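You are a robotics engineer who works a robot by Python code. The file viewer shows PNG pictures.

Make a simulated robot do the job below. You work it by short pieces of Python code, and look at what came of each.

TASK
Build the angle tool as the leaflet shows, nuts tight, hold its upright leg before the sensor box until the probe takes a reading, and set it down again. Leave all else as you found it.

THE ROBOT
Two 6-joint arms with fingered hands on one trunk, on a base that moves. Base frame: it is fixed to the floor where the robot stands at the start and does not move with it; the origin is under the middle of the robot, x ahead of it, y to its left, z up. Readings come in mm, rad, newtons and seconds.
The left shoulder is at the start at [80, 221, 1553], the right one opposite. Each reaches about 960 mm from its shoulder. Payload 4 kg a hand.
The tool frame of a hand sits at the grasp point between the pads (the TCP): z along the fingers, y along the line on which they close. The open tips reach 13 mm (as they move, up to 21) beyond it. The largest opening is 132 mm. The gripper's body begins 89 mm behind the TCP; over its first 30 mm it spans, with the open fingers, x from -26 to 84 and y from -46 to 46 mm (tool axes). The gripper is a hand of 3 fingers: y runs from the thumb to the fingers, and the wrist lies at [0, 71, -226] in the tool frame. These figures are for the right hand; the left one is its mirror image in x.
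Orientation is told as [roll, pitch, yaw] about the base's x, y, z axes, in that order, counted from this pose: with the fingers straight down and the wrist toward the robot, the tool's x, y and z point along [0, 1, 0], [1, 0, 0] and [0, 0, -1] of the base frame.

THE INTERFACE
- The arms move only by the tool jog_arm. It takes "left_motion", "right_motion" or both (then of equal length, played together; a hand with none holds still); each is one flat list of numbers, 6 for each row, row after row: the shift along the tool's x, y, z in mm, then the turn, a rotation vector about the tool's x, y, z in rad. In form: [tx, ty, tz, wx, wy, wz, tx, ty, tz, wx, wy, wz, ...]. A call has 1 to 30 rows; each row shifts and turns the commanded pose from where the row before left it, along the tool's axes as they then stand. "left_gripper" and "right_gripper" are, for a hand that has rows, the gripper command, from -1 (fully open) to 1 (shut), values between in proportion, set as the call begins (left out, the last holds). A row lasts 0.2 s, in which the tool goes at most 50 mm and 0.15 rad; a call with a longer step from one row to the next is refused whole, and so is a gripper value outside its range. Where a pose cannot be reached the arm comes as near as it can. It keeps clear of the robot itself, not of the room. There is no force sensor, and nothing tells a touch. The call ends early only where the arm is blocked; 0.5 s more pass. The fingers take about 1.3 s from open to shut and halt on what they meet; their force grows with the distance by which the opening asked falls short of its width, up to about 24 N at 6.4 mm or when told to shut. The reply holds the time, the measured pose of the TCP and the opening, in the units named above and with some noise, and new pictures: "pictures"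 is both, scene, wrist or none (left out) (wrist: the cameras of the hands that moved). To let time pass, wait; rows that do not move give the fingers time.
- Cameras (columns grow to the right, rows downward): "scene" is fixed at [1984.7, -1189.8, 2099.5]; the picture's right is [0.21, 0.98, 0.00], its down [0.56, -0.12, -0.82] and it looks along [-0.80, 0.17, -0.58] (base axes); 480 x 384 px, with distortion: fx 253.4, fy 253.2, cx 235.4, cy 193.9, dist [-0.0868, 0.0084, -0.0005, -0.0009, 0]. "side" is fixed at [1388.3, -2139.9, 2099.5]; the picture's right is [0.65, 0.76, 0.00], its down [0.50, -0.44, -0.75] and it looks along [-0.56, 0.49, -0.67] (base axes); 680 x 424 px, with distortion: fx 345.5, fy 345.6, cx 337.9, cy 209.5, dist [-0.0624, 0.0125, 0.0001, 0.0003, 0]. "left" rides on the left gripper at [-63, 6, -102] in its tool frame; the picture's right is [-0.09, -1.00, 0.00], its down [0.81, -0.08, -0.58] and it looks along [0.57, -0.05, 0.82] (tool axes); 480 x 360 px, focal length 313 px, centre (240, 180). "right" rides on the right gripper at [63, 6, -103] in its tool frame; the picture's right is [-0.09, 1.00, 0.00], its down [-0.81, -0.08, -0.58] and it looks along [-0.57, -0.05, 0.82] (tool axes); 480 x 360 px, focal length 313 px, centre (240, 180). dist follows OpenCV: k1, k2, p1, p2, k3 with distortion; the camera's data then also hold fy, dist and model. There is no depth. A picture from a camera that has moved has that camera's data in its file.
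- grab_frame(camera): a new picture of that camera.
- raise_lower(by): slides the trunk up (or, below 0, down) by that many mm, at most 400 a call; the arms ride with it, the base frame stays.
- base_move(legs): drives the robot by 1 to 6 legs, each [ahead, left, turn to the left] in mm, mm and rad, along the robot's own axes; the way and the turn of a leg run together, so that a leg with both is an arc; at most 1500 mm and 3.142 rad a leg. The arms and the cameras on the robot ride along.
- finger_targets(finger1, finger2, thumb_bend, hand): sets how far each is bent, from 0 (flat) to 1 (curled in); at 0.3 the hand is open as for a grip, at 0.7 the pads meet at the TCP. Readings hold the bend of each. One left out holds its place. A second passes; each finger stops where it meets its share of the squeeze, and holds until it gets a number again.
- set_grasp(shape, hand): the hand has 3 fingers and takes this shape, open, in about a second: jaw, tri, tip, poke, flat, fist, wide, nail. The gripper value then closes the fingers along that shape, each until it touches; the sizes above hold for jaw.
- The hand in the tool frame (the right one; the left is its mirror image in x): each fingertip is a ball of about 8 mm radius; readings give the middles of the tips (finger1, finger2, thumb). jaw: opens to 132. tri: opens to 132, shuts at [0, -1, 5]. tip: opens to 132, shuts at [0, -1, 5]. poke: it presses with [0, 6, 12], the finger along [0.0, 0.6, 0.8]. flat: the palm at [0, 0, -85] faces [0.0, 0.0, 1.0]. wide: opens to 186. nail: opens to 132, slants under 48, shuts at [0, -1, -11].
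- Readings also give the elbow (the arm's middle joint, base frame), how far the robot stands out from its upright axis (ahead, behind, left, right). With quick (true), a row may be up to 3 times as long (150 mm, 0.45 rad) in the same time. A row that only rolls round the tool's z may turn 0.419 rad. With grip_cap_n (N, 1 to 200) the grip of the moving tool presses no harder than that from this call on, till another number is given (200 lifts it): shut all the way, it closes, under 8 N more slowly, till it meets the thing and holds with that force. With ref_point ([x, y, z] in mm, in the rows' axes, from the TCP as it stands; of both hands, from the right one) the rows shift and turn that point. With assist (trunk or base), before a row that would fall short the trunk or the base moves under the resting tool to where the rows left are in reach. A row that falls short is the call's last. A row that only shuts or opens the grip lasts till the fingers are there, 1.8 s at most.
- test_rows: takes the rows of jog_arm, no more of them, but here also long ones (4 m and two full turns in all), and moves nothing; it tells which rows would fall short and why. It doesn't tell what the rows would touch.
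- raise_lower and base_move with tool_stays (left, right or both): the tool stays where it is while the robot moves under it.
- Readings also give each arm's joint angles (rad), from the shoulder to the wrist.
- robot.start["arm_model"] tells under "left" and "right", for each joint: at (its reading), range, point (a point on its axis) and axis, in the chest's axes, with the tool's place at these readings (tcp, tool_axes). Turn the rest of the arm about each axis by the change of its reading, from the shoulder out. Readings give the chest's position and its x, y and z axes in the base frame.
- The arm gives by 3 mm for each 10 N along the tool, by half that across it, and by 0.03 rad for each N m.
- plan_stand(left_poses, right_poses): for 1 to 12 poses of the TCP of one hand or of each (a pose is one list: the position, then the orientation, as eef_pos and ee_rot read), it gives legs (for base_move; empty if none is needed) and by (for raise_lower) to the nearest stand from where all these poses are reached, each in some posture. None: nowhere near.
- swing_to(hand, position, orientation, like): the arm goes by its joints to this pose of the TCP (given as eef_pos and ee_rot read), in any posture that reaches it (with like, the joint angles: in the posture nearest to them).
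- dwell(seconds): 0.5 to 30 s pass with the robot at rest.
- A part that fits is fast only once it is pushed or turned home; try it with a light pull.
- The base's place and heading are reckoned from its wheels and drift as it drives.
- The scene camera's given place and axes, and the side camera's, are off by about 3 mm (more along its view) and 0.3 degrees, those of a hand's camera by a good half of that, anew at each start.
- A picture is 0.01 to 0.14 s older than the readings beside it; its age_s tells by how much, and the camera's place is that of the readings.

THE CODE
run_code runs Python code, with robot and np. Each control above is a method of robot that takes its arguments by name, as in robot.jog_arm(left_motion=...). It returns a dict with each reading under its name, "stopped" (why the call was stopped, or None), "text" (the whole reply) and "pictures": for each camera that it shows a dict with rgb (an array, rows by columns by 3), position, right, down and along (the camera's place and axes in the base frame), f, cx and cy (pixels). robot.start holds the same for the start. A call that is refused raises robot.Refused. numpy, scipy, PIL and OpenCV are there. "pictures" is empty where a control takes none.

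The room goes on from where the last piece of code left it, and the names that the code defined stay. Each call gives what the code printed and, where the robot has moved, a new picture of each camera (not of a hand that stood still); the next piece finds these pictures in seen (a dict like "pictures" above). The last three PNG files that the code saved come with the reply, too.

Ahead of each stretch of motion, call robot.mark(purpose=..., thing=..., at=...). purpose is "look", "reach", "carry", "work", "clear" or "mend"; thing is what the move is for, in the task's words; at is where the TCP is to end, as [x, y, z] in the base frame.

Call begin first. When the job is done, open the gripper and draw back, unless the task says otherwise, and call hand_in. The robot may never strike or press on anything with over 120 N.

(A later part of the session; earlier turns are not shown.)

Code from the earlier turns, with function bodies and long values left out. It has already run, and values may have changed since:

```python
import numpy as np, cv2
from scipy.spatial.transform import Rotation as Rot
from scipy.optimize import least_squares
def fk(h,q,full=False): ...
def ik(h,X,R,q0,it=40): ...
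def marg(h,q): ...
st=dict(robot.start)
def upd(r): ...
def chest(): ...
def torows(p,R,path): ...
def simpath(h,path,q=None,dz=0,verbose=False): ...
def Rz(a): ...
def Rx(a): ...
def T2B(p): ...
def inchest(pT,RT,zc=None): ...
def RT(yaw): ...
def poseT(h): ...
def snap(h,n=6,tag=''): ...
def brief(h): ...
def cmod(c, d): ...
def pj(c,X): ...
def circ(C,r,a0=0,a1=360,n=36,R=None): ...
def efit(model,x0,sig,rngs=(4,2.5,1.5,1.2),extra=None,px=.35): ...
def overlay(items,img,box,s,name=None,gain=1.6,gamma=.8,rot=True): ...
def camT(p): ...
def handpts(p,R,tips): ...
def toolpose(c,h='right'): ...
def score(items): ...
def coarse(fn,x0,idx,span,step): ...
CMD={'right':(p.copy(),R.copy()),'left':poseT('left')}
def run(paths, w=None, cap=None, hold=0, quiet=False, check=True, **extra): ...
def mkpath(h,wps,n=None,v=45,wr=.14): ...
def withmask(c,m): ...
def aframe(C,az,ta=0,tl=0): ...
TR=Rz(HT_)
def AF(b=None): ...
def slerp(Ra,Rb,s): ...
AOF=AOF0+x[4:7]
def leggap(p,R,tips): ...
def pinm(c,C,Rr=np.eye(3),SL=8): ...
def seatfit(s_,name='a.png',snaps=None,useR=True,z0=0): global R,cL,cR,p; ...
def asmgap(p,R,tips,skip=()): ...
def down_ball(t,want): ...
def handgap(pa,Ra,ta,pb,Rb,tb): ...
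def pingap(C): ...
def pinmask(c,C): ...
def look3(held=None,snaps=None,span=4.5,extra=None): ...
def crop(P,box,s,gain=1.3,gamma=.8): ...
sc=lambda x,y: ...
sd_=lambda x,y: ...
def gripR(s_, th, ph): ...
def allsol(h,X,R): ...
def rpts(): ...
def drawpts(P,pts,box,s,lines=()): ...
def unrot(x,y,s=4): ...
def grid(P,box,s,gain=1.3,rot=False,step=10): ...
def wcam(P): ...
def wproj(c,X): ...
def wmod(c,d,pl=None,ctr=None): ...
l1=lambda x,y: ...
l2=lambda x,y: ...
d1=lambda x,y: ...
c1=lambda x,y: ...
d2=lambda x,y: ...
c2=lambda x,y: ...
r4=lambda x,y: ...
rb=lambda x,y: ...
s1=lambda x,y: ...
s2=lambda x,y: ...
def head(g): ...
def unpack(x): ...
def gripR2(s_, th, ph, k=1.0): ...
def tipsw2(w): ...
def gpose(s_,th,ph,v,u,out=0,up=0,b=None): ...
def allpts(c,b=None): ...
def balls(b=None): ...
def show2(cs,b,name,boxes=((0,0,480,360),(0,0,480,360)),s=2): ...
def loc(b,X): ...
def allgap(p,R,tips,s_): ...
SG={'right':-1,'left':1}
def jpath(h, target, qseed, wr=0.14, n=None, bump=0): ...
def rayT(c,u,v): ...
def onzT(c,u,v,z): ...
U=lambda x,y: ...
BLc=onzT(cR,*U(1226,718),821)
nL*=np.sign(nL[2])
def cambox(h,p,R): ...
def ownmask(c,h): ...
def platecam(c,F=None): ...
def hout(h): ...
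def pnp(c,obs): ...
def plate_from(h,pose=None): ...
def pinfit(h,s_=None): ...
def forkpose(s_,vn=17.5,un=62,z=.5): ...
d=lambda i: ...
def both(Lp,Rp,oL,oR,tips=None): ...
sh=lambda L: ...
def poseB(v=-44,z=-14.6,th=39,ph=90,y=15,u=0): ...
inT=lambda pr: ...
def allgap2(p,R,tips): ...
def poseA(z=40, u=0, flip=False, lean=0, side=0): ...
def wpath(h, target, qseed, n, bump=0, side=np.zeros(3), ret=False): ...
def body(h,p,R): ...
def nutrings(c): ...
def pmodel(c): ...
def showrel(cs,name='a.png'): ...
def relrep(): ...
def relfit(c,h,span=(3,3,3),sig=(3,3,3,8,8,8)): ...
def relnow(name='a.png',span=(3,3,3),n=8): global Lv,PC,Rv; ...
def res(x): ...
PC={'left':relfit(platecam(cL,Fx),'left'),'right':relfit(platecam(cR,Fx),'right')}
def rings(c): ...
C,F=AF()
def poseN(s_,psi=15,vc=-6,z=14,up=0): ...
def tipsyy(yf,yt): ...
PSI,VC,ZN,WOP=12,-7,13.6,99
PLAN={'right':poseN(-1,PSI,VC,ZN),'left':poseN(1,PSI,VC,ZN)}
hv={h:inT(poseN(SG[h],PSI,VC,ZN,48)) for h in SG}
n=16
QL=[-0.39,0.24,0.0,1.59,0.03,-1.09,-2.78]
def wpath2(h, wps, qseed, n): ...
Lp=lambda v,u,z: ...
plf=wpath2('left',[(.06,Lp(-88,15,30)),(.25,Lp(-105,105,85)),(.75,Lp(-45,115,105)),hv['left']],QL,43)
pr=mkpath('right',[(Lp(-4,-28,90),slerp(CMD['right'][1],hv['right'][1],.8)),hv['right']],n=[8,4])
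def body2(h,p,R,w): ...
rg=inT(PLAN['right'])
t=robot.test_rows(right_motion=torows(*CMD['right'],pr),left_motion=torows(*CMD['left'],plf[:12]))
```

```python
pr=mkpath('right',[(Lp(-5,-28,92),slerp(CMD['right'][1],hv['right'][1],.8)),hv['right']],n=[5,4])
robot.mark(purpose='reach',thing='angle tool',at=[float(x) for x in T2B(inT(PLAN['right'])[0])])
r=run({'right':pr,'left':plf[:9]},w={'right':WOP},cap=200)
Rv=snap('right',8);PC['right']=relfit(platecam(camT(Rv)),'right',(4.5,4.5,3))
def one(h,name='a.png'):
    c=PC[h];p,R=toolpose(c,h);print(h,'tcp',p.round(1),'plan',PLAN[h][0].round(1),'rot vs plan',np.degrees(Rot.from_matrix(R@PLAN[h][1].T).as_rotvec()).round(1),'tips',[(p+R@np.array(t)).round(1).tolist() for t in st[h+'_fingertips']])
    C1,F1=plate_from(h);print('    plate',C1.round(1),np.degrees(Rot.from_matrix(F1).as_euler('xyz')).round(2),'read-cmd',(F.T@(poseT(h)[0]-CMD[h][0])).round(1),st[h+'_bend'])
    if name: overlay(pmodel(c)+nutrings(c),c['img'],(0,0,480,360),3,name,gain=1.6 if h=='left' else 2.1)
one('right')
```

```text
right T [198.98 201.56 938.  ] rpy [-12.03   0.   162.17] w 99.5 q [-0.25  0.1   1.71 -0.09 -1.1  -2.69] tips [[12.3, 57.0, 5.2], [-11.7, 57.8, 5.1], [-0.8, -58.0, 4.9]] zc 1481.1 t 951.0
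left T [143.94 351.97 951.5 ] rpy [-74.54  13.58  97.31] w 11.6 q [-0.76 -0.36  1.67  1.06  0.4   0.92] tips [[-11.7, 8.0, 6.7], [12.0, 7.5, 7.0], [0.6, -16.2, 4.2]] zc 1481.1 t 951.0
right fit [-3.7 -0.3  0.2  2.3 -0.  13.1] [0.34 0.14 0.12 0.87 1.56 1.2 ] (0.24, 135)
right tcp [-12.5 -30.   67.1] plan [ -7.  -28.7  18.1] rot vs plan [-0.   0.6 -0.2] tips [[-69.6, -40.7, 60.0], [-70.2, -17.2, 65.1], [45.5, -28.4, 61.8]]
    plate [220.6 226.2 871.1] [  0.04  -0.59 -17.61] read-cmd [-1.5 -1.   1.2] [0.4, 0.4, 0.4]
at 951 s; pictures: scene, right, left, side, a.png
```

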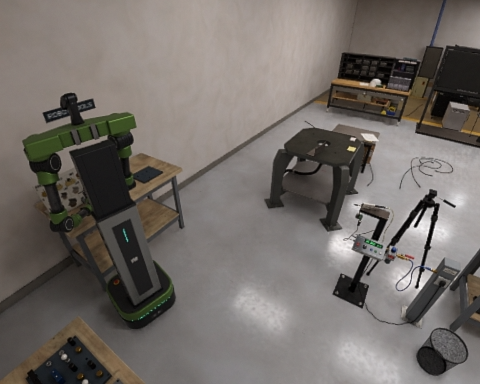

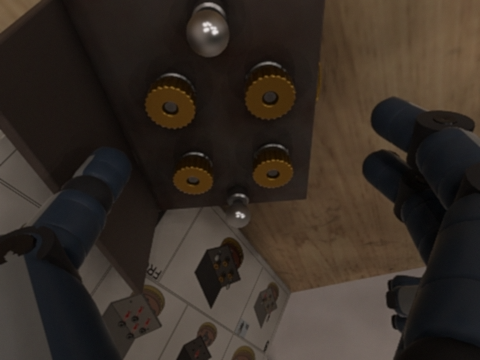

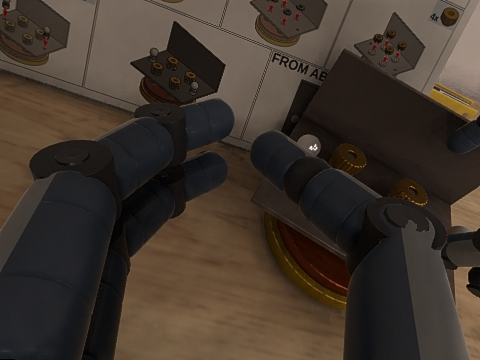

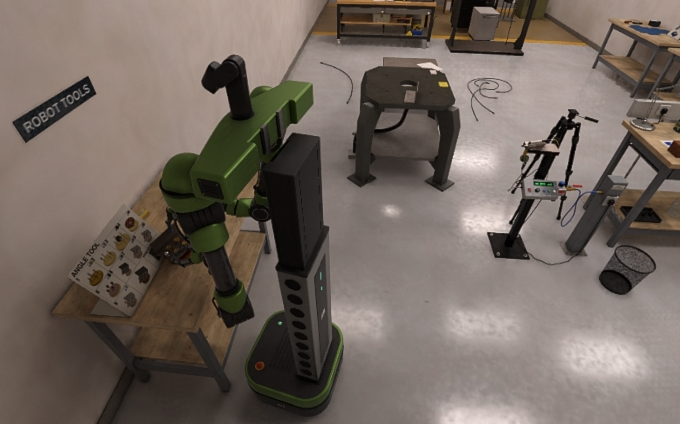

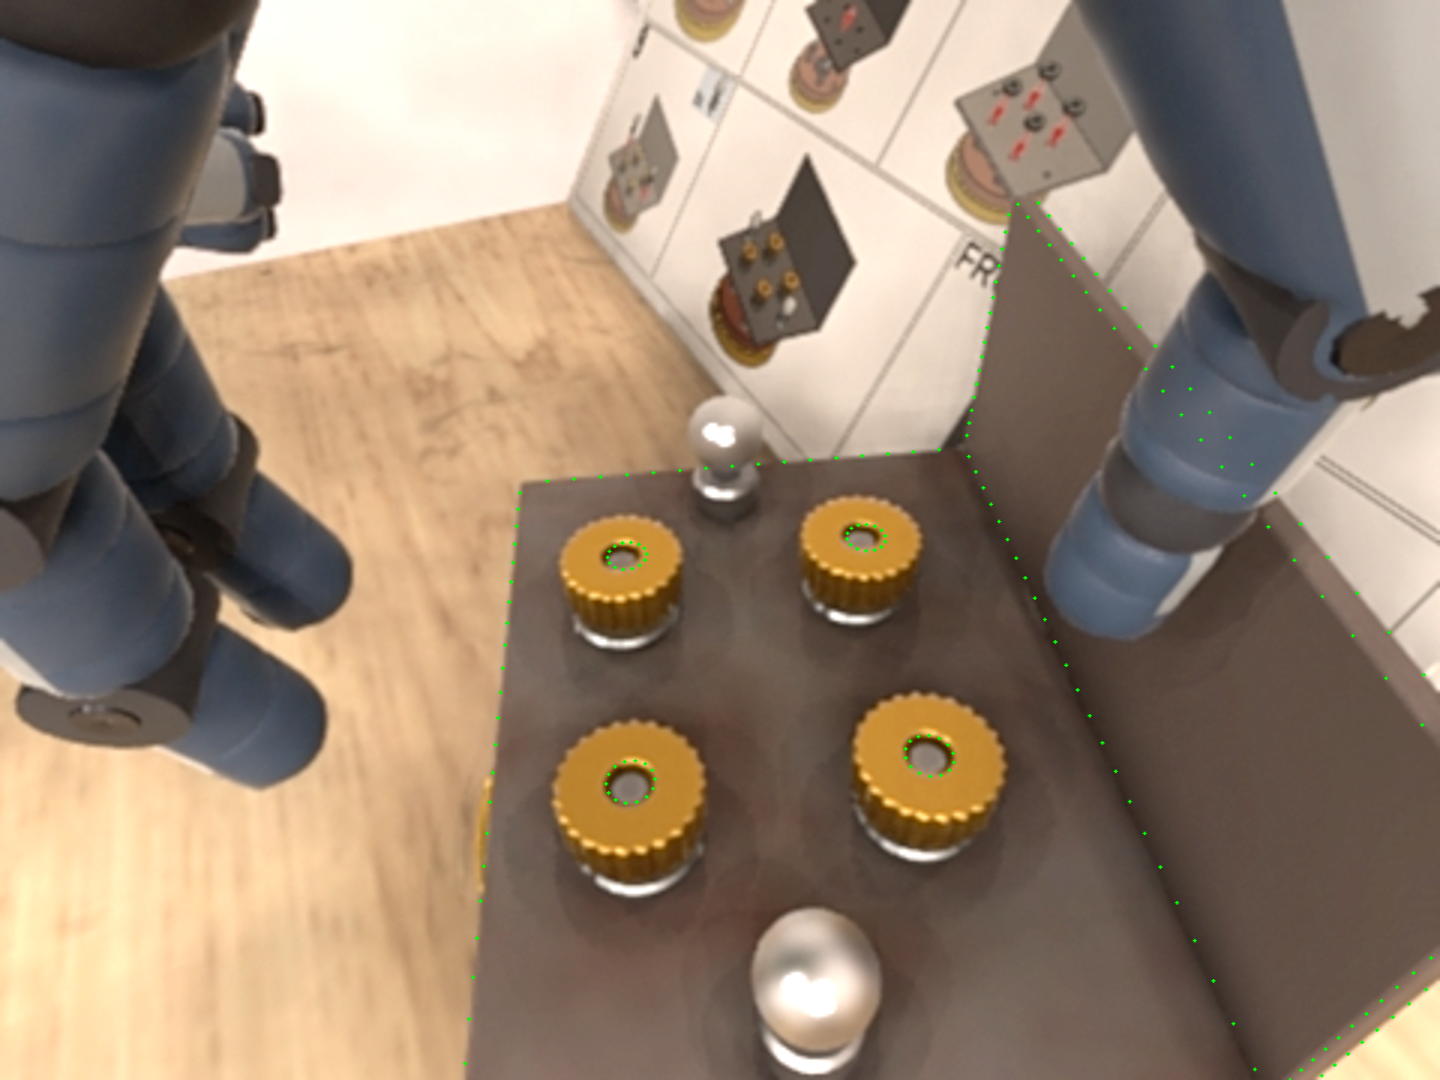

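```python
from scipy.ndimage import map_coordinates
NUTS={'FR':(26.1,-28),'FL':(26.7,28),'NL':(-25.3,28.6),'NR':(-25.9,-27.4)}
def knurl(c,keys=NUTS,mask=None):
    # centre by the head's rim, then the phase of the 24 teeth, in the plate's frame
    out={};P=c['img']['rgb'].astype(float);g=P[...,0]-P[...,2]+.3*P.sum(2)/3;m=ownmask(c,c['h']) if mask is None else mask
    for k in keys:
        s=NUTS[k];cm=withmask(c,m)
        x,sd,q=efit(lambda x:[(cm,circ(np.r_[x,19.2],4.2,n=20))],np.array(s,float),(1,1),(2,1.5,1))
        a=np.radians(np.arange(0,360,1.));Z=0;ns=0
        for r_ in(12.2,12.6,13.0):
            U=pj(c,np.c_[x[0]+r_*np.cos(a),x[1]+r_*np.sin(a),np.full(360,18.9)]);v=map_coordinates(g,[U[:,1],U[:,0]],order=1,mode='nearest')
            ok=~m[np.clip(U[:,1].round().astype(int),0,359),np.clip(U[:,0].round().astype(int),0,479)]&(U[:,0]>1)&(U[:,0]<478)&(U[:,1]>1)&(U[:,1]<358)
            d=c['o'][:2]-x;far=(np.cos(a)*d[0]+np.sin(a)*d[1])/np.linalg.norm(d)<.3;ok&=far
            v=v-np.convolve(np.r_[v[-7:],v,v[:7]],np.ones(15)/15,'valid');Z+=(v*ok*np.exp(24j*a)).sum();ns+=ok.sum()
        out[k]=(round(float(np.degrees(np.angle(Z))/24%15),1),round(float(abs(Z)/max(ns,1)),1),int(ns/3))
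    return out
KN0=knurl(PC['right']);print(KN0);NUTPIC=dict(PC['right'])
p,R=toolpose(PC['right'],'right');d=PLAN['right'][0]-p+[-.3,0,0];pc,Rc=CMD['right'];Fn=Rz(np.radians(-17.7))
r=run({'right':[(pc+Fn@(d*[g,g,f]),Rc) for f,g in((.3,.6),(.6,1),(.82,1),(.94,1),(1,1))]})
Rv=snap('right',8);PC['right']=relfit(dict(PC['right'],o=PC['right']['o']+d,img=Rv),'right');one('right');print(knurl(PC['right']))
```

```text
{'FR': (12.2, 1.3, 215), 'FL': (7.1, 0.5, 215), 'NL': (1.0, 0.6, 214), 'NR': (9.4, 1.5, 215)}
right T [202.73 201.82 889.2 ] rpy [-12.03   0.   162.17] w 99.5 q [-0.25  0.11  1.57 -0.1  -0.96 -2.68] tips [[12.3, 57.0, 5.2], [-11.7, 57.8, 5.1], [-0.8, -58.0, 4.9]] zc 1481.1 t 952.4
right fit [-1.7 -0.5  1.1  3.2 -1.8 -3.9] [0.23 0.08 0.14 0.93 1.29 0.89] (0.19, 108)
right tcp [ -8.8 -29.5  18.9] plan [ -7.  -28.7  18.1] rot vs plan [-0.2  0.4 -0.1] tips [[-65.9, -40.4, 11.7], [-66.6, -16.9, 16.7], [49.2, -27.9, 13.9]]
    plate [220.2 227.3 870.5] [  0.25  -0.38 -17.69] read-cmd [-3.2 -0.9  1.4] [0.4, 0.4, 0.4]
{'FR': (11.9, 1.5, 166), 'FL': (6.5, 0.4, 215), 'NL': (1.3, 0.7, 215), 'NR': (9.6, 1.9, 215)}
at 952 s; pictures: scene, right, side, a.png
```

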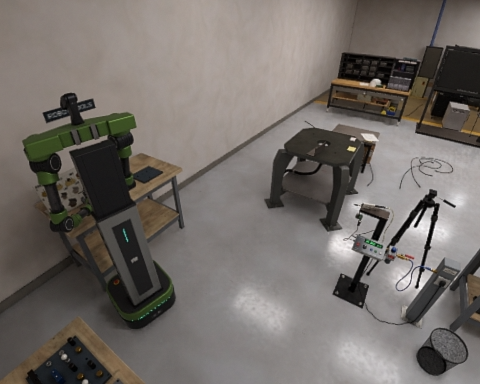

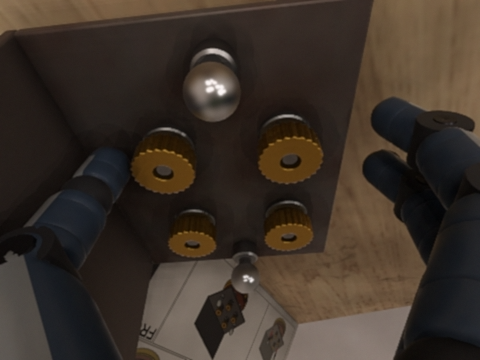

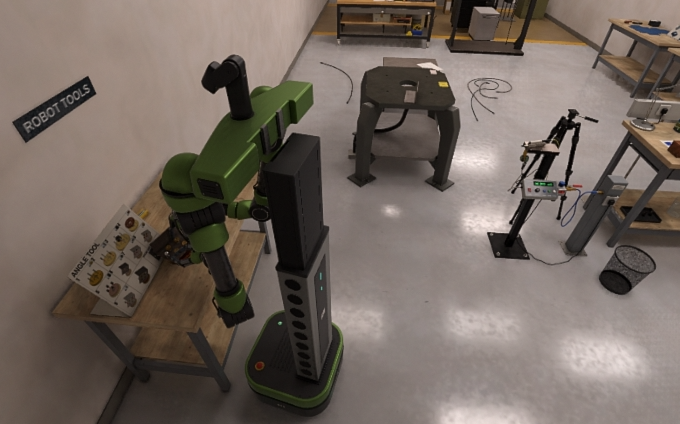

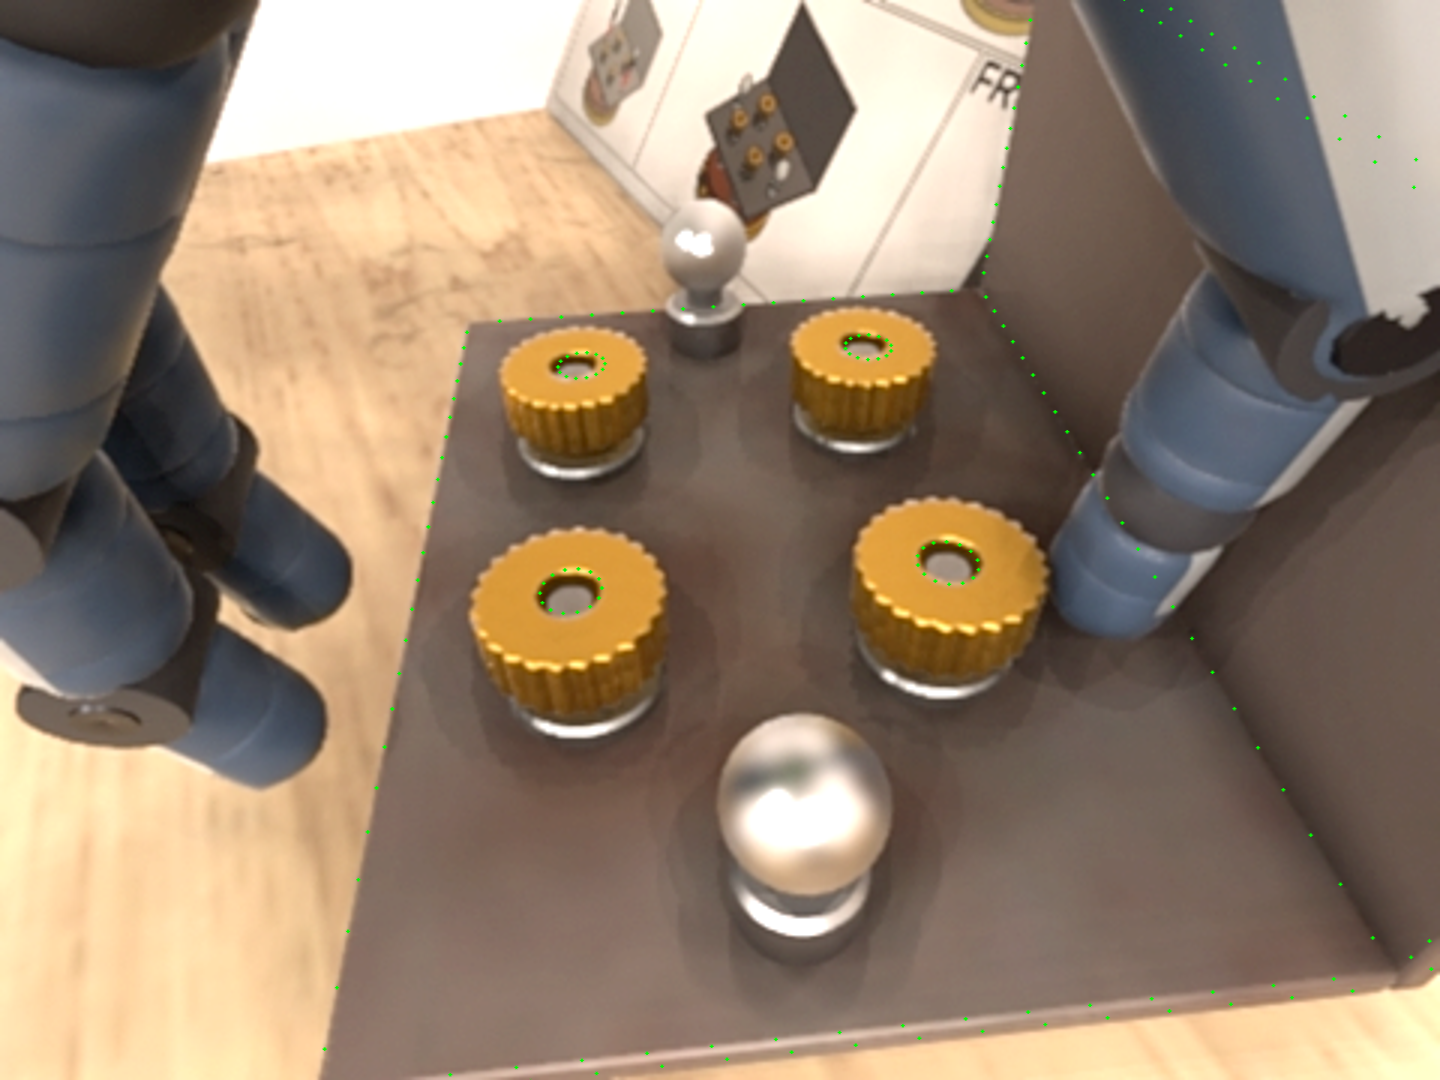

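```python
r=upd(robot.jog_arm(right_motion=[0.]*6,right_gripper=1,grip_cap_n=200,pictures='none'));brief('right');print(st['right_bend'],(F.T@(poseT('right')[0]-CMD['right'][0])).round(1))
r=upd(robot.dwell(seconds=1.0));brief('right')
Rv=snap('right',6);PC['right']=relfit(dict(PC['right'],img=Rv),'right',(3,3,4.5));one('right');print(knurl(PC['right']))
```

```text
right T [202.66 201.89 888.7 ] rpy [-12.03  -0.11 162.17] w 67.2 q [-0.25  0.11  1.57 -0.1  -0.96 -2.68] tips [[12.0, 31.2, 4.5], [-12.0, 31.6, 5.7], [0.0, -52.7, 4.5]] zc 1481.1 t 957.6
[0.56, 0.56, 0.44] [-3.3 -0.9  0.9]
right T [202.66 201.89 888.7 ] rpy [-12.03  -0.11 162.17] w 67.2 q [-0.25  0.11  1.57 -0.1  -0.96 -2.68] tips [[12.0, 31.2, 4.5], [-12.0, 31.6, 5.7], [0.0, -52.7, 4.5]] zc 1481.1 t 958.6
right fit [ 0.3  0.1 -0.3  1.6  2.   1.1] [0.24 0.08 0.14 0.87 1.37 0.89] (0.22, 97)
right tcp [ -8.7 -29.5  18.5] plan [ -7.  -28.7  18.1] rot vs plan [-0.3  0.5 -0.1] tips [[-40.0, -40.3, 12.0], [-40.3, -16.6, 15.7], [43.9, -28.7, 13.6]]
    plate [220.1 227.4 870.4] [  0.33  -0.4  -17.74] read-cmd [-3.3 -0.9  0.9] [0.56, 0.56, 0.44]
{'FR': (11.8, 1.5, 145), 'FL': (7.3, 0.4, 215), 'NL': (1.1, 0.6, 215), 'NR': (10.1, 1.8, 118)}
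at 959 s; pictures: scene, right, side, a.png
```

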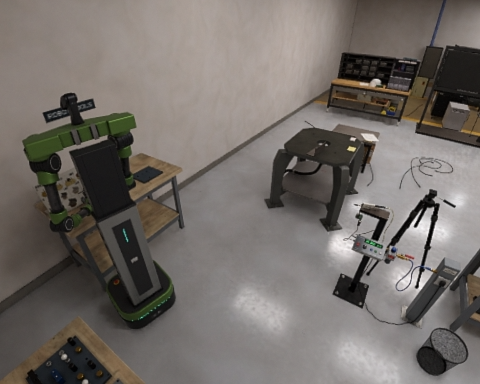

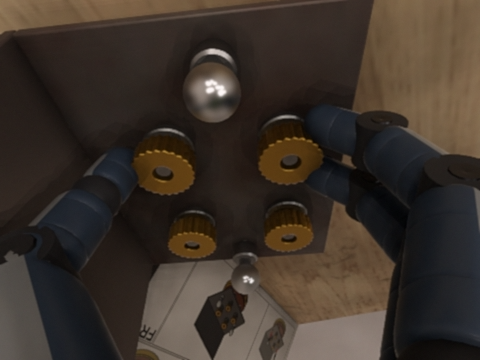

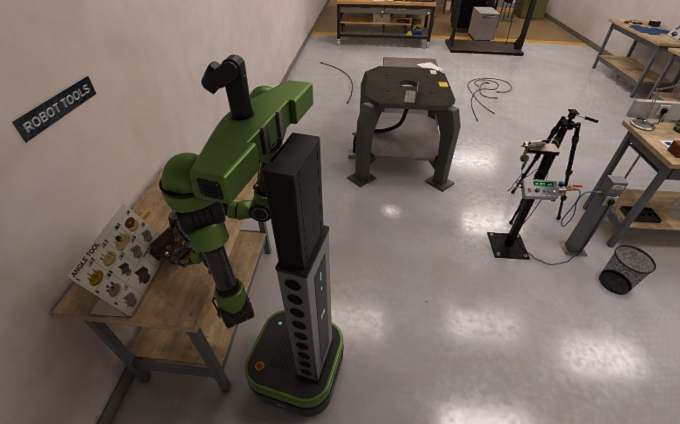

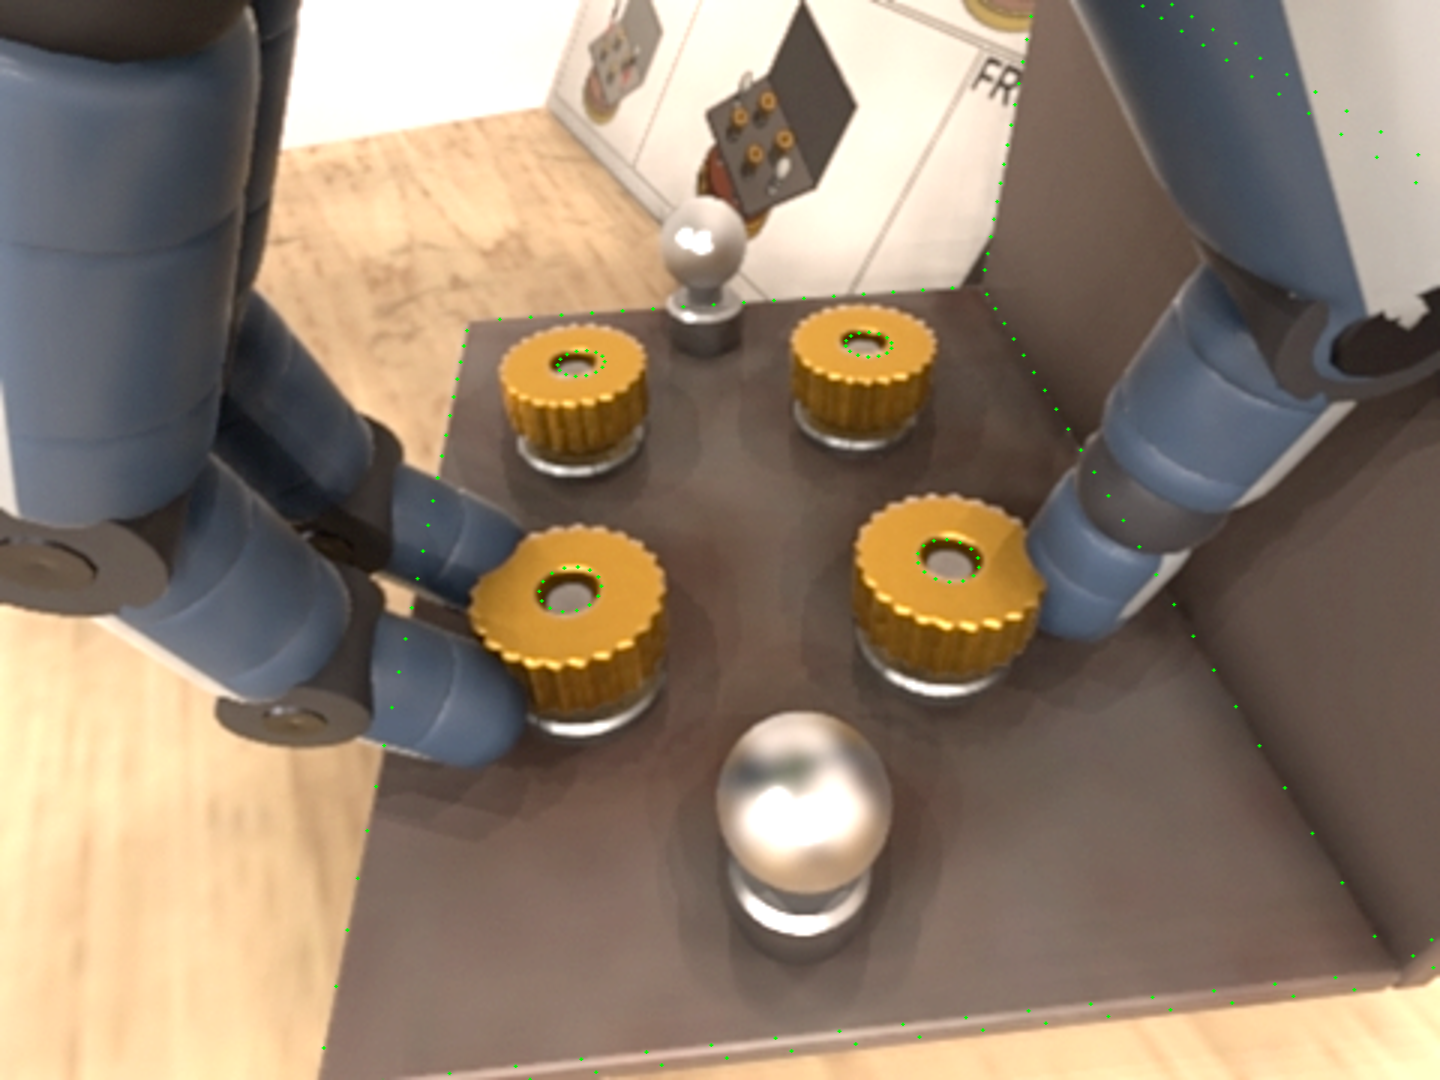

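```python
GRIP0={'right':dict(PC['right'])};pc,Rc=CMD['right']
robot.mark(purpose='carry',thing='angle tool',at=[float(x) for x in T2B(pc+Fn@np.array([-10,0,9]))])
r=run({'right':[(pc+Fn@np.array([-10*f,0,9*f]),Rc) for f in(.33,.67,1)]})
Rv=snap('right',4);PC['right']=relfit(dict(PC['right'],img=Rv),'right',(3,3,4.5));one('right');print(knurl(PC['right']))
```

```text
right T [193.71 204.31 890.3 ] rpy [-11.92  -0.4  161.89] w 66.0 q [-0.26  0.08  1.61 -0.11 -0.98 -2.66] tips [[12.4, 29.7, 5.2], [-12.0, 31.6, 5.7], [-0.4, -53.7, 4.2]] zc 1480.6 t 959.9
right fit [ 0.3  1.5  0.2 -2.9  9.1 -4.8] [0.29 0.12 0.17 1.25 2.01 1.1 ] (0.37, 87)
right tcp [ -9.6 -27.6  19. ] plan [ -7.  -28.7  18.1] rot vs plan [-0.1  0.7  0.5] tips [[-39.3, -39.0, 11.7], [-41.3, -15.0, 16.3], [44.1, -25.9, 14.4]]
    plate [211.7 227.4 871.3] [  0.02  -0.26 -18.59] read-cmd [-2.5 -1.3 -6.5] [0.56, 0.56, 0.43]
{'FR': (10.3, 2.0, 138), 'FL': (6.5, 0.6, 215), 'NL': (0.2, 0.6, 215), 'NR': (9.2, 2.2, 122)}
at 960 s; pictures: scene, right, side, a.png
```

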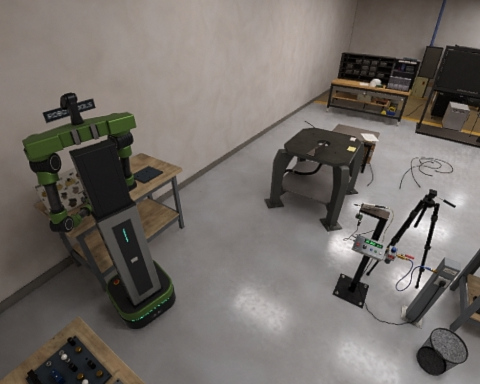

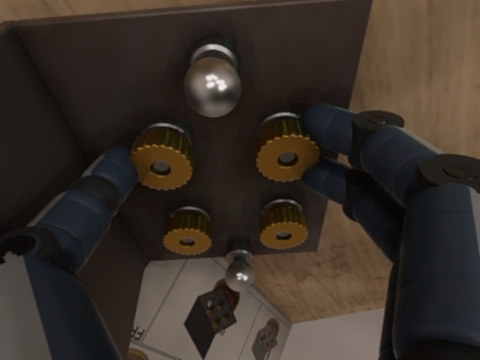

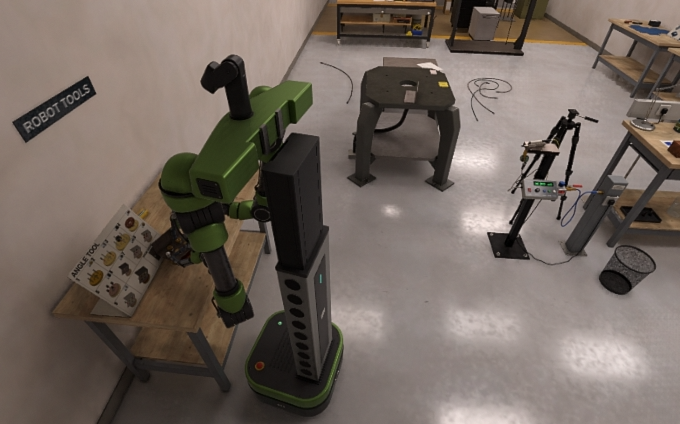

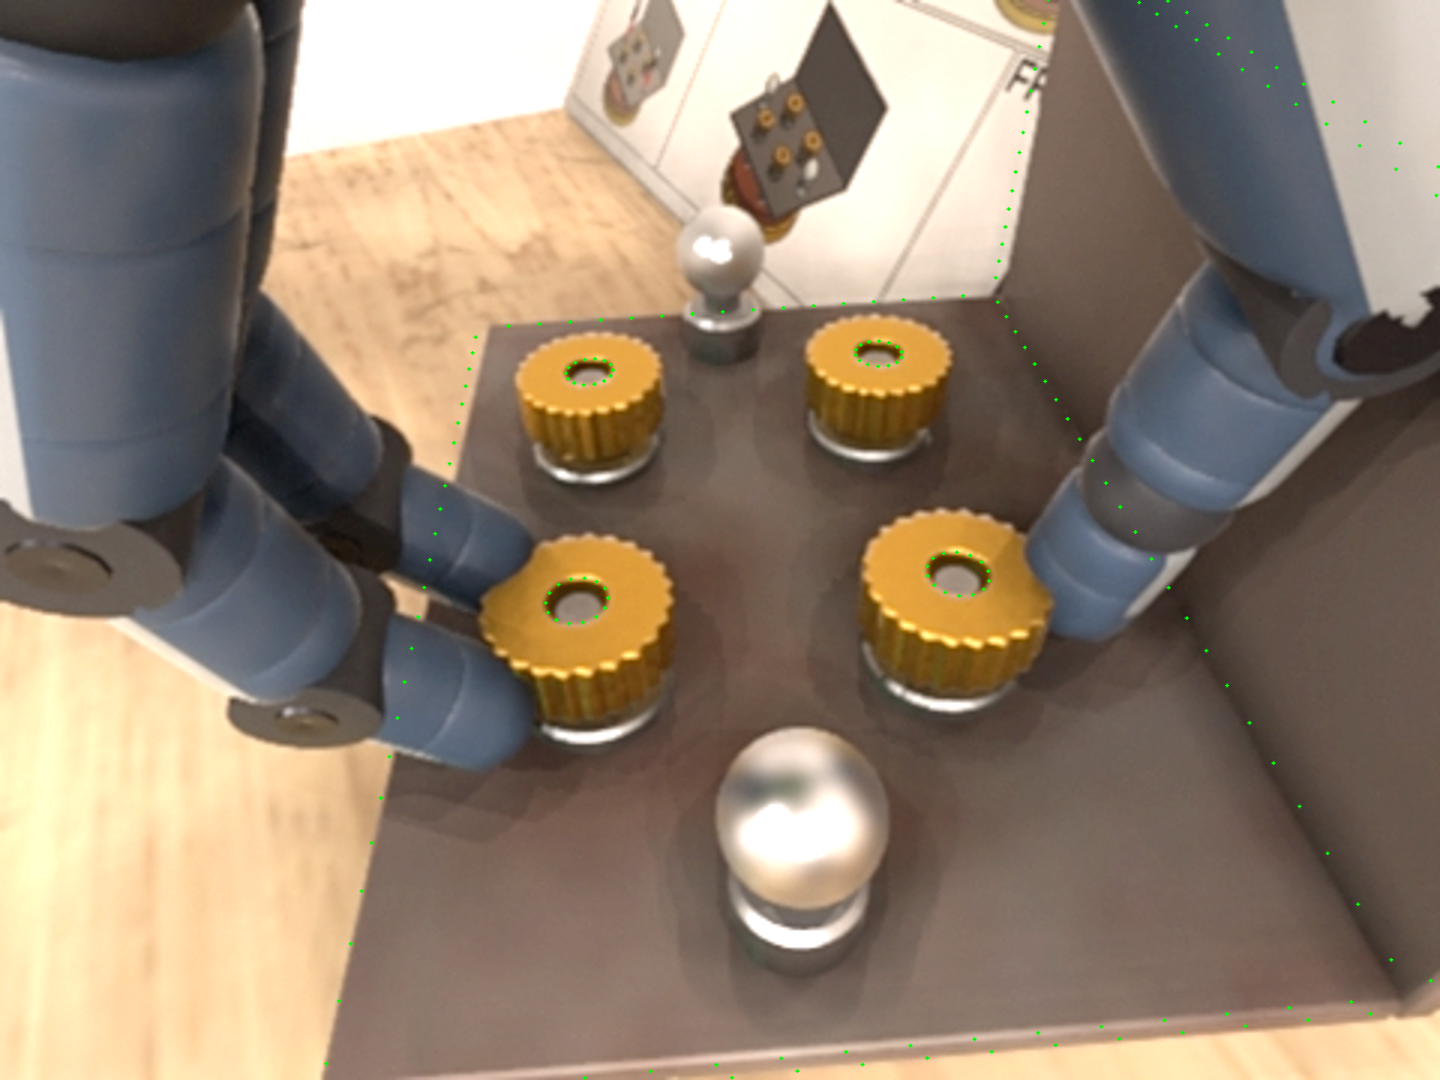

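```python
Rv=snap('right',4);PC['right']=relfit(dict(PC['right'],img=Rv),'right',(2.25,2.25,2.25));one('right',None)
pc,Rc=CMD['right']
r=run({'right':[(pc+Fn@np.array([-5*f,0,6*f]),Rc) for f in(.5,1)]})
Rv=snap('right',4);PC['right']=relfit(dict(PC['right'],img=Rv),'right',(3,3,4.5),(3,3,3,20,20,20));one('right');print(knurl(PC['right']))
```

```text
right fit [ -1.1  -0.7  -0.4 -10.5  -9.2  -6.6] [0.28 0.11 0.17 1.16 1.95 1.07] (0.36, 87)
right tcp [ -9.3 -27.5  19.5] plan [ -7.  -28.7  18.1] rot vs plan [ 0.4 -0.   0.3] tips [[-39.0, -38.7, 11.7], [-41.0, -14.7, 16.5], [44.4, -25.9, 15.5]]
    plate [211.1 227.3 870.5] [ -0.52   0.43 -18.45] read-cmd [-2.5 -1.3 -6.5] [0.56, 0.56, 0.43]
right T [189.09 205.87 903.3 ] rpy [-11.97   0.   162.23] w 3.8 q [-0.26  0.07  1.66 -0.1  -1.01 -2.67] tips [[12.3, 5.3, 4.8], [-11.7, 6.1, 4.6], [0.2, -15.3, 3.6]] zc 1480.9 t 965.0
right fit [ -6.9  -3.    0.4  -6.6 -24.1 -26.9] [0.85 0.31 0.57 3.81 5.36 1.86] (0.27, 27)
right tcp [-13.  -30.1  20.3] plan [ -7.  -28.7  18.1] rot vs plan [ 0.6 -2.1  0.4] tips [[-17.9, -41.1, 12.7], [-19.1, -17.8, 18.2], [2.4, -29.5, 17.3]]
    plate [210.  230.5 882.2] [ -0.66   2.12 -18.15] read-cmd [-2.4 -1.2  0.5] [0.71, 0.71, 0.66]
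{'FR': (7.0, 0.0, 69), 'FL': (4.1, 0.2, 171), 'NL': (6.2, 0.1, 215), 'NR': (14.1, 0.1, 7)}
at 965 s; pictures: scene, right, side, a.png
```

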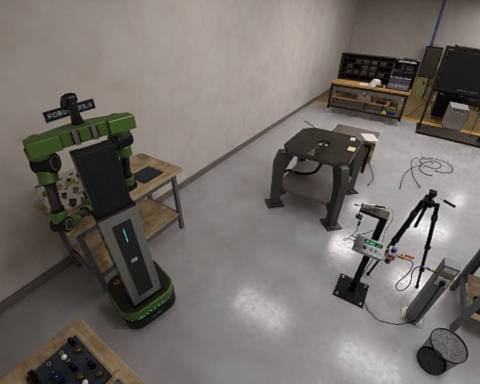

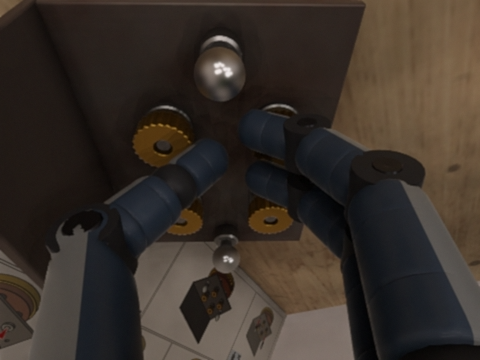

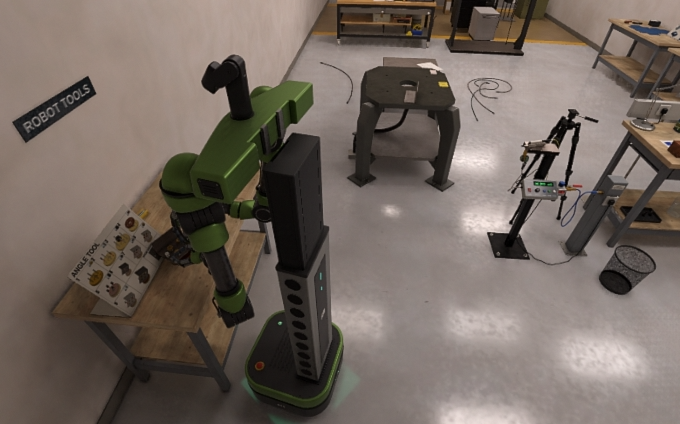

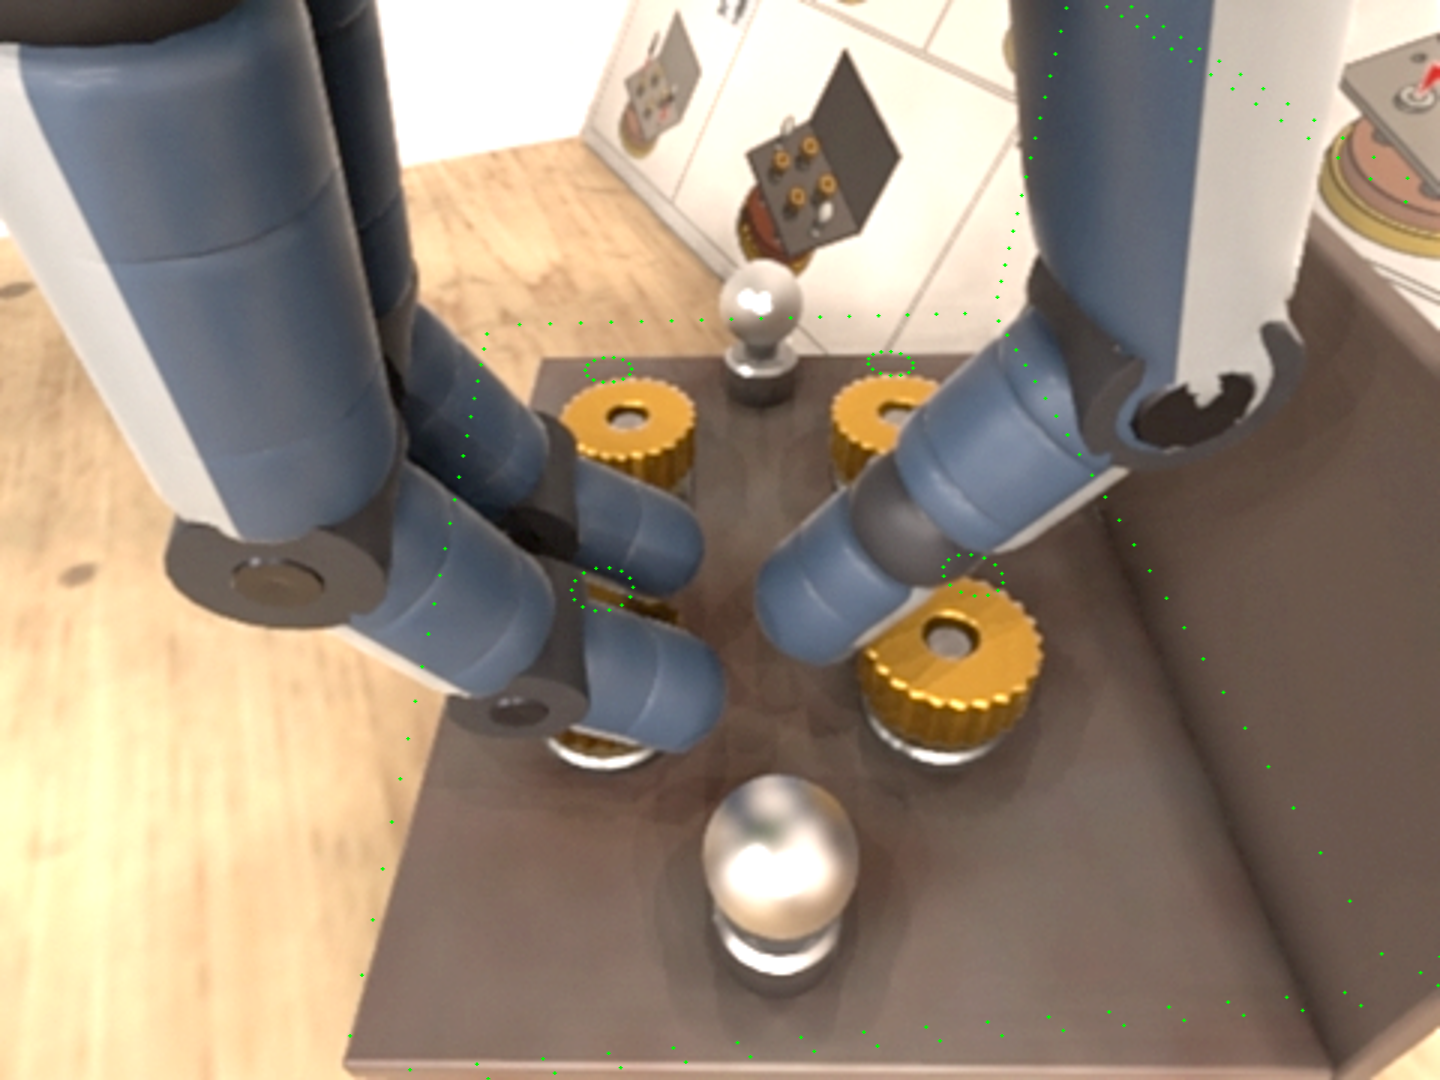

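```python
pc,Rc=CMD['right']
robot.mark(purpose='mend',thing='angle tool',at=[float(x) for x in T2B(pc+[0,0,5])])
r=run({'right':[(pc+[0,0,5],Rc)]},w=60)
Rv=snap('right',8);cR=camT(Rv)
best=None
for yw in(-18,-16,-14,-12):
    c=platecam(cR,aframe([210,227,870.7],yw));cm=withmask(c,ownmask(c,'right'));it=pmodel(cm)+nutrings(cm);f=lambda d:[(cmod(cc,d),X) for cc,X in it]
    d=coarse(f,np.zeros(6),(0,1),(7.5,7.5),(.75,.75));s=score(f(d))
    if best is None or s>best[0]: best=(s,cmod(c,d),yw)
print(best[0],best[2]);PC['right']=relfit(best[1],'right',(1.5,1.5,2.25),(3,3,3,15,15,15));one('right');print(knurl(PC['right']),KN0)
```

```text
right T [188.89 205.37 909.9 ] rpy [-11.97   0.   162.23] w 59.6 q [-0.26  0.07  1.68 -0.1  -1.02 -2.67] tips [[12.4, 38.4, 4.3], [-12.0, 37.0, 5.4], [-0.4, -39.2, 3.8]] zc 1480.9 t 966.3
222.2122192620534 -16
right fit [-0.2 -0.5 -1.3 -7.7  1.1  7. ] [0.69 0.24 0.22 1.6  4.01 1.89] (0.25, 41)
right tcp [-10.3 -25.1  38.8] plan [ -7.  -28.7  18.1] rot vs plan [ 0.6  0.3 -2.1] tips [[-49.1, -34.9, 32.2], [-46.8, -10.9, 36.4], [28.9, -25.3, 35.0]]
    plate [205.7 226.3 870.9] [ -0.61  -0.32 -15.7 ] read-cmd [-2.5 -1.7  2.1] [0.52, 0.52, 0.52]
{'FR': (4.4, 0.2, 134), 'FL': (1.9, 0.1, 215), 'NL': (15.0, 0.4, 215), 'NR': (0.9, 0.4, 215)} {'FR': (12.2, 1.3, 215), 'FL': (7.1, 0.5, 215), 'NL': (1.0, 0.6, 214), 'NR': (9.4, 1.5, 215)}
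at 966 s; pictures: scene, right, side, a.png
```

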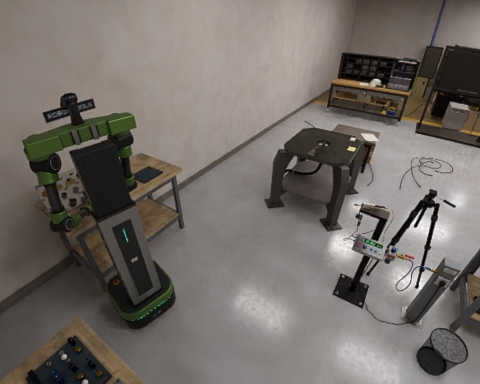

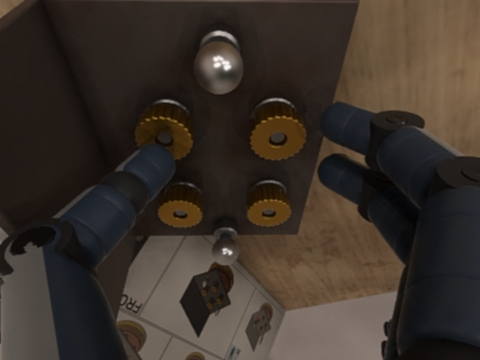

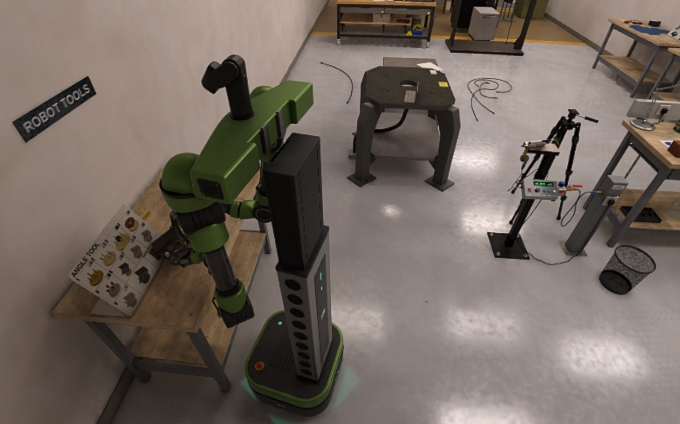

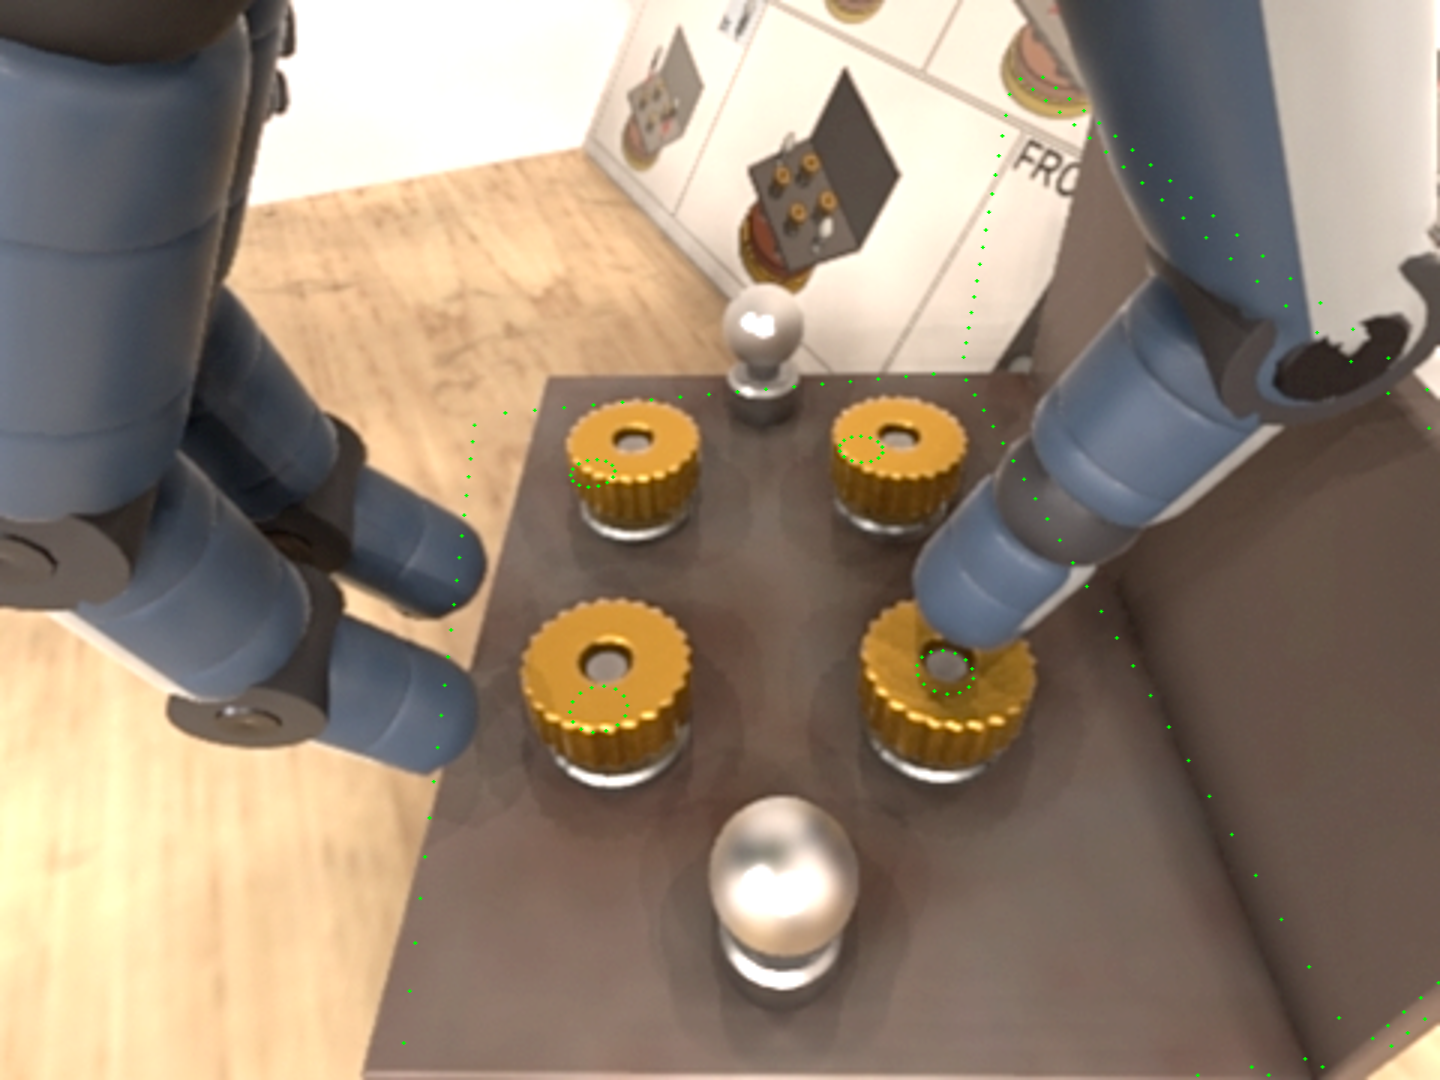

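```python
def pnp3(c,obs,s=3,x0=0):
    f=lambda d:np.concatenate([pj(cmod(c,d),np.array(X,float))[0]-(np.array([480-(u[0]-x0)/s,360-u[1]/s])-.5) for X,u in obs])
    so=least_squares(f,np.zeros(6));print(so.fun.round(1));return cmod(c,so.x)
N3={k:(*v,19.2) for k,v in NUTS.items()}
c=pnp3(PC['right'],[(N3['NR'],(606,661)),(N3['FR'],(946,660)),(N3['NL'],(633,437)),(N3['FL'],(899,436)),((-54.5,80.2,0),(547,378)),((-54.5,-80.2,0),(364,1073)),((66.5,-80.2,0),(1318,1070)),((0,64.2,22.3),(763,325)),((0,-64.2,22.3),(783,875))])
PC['right']=relfit(c,'right',(1.5,1.5,1.5),(3,3,3,15,15,15));one('right');print(knurl(PC['right']),KN0)
```

```text
[-0.2  0.5  0.6  1.  -1.3 -0.5 -0.6  0.7  0.7  0.3 -0.7 -0.8  0.4 -1.2  0.8 -0.6  0.1  0.7]
right fit [  0.5   0.    1.7   4.1   1.8 -13.3] [0.3  0.15 0.18 1.15 1.55 1.3 ] (0.2, 82)
right tcp [-10.1 -33.2  41.1] plan [ -7.  -28.7  18.1] rot vs plan [-0.8  0.8  6.3] tips [[-47.1, -48.7, 35.0], [-48.3, -24.6, 38.7], [28.7, -27.8, 36.9]]
    plate [212.4 231.9 869.4] [  0.81  -0.77 -24.12] read-cmd [-2.5 -1.7  2.1] [0.52, 0.52, 0.52]
{'FR': (4.6, 0.7, 126), 'FL': (7.0, 0.7, 215), 'NL': (1.1, 0.6, 215), 'NR': (9.5, 1.4, 215)} {'FR': (12.2, 1.3, 215), 'FL': (7.1, 0.5, 215), 'NL': (1.0, 0.6, 214), 'NR': (9.4, 1.5, 215)}
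at 966 s; pictures: a.png
```

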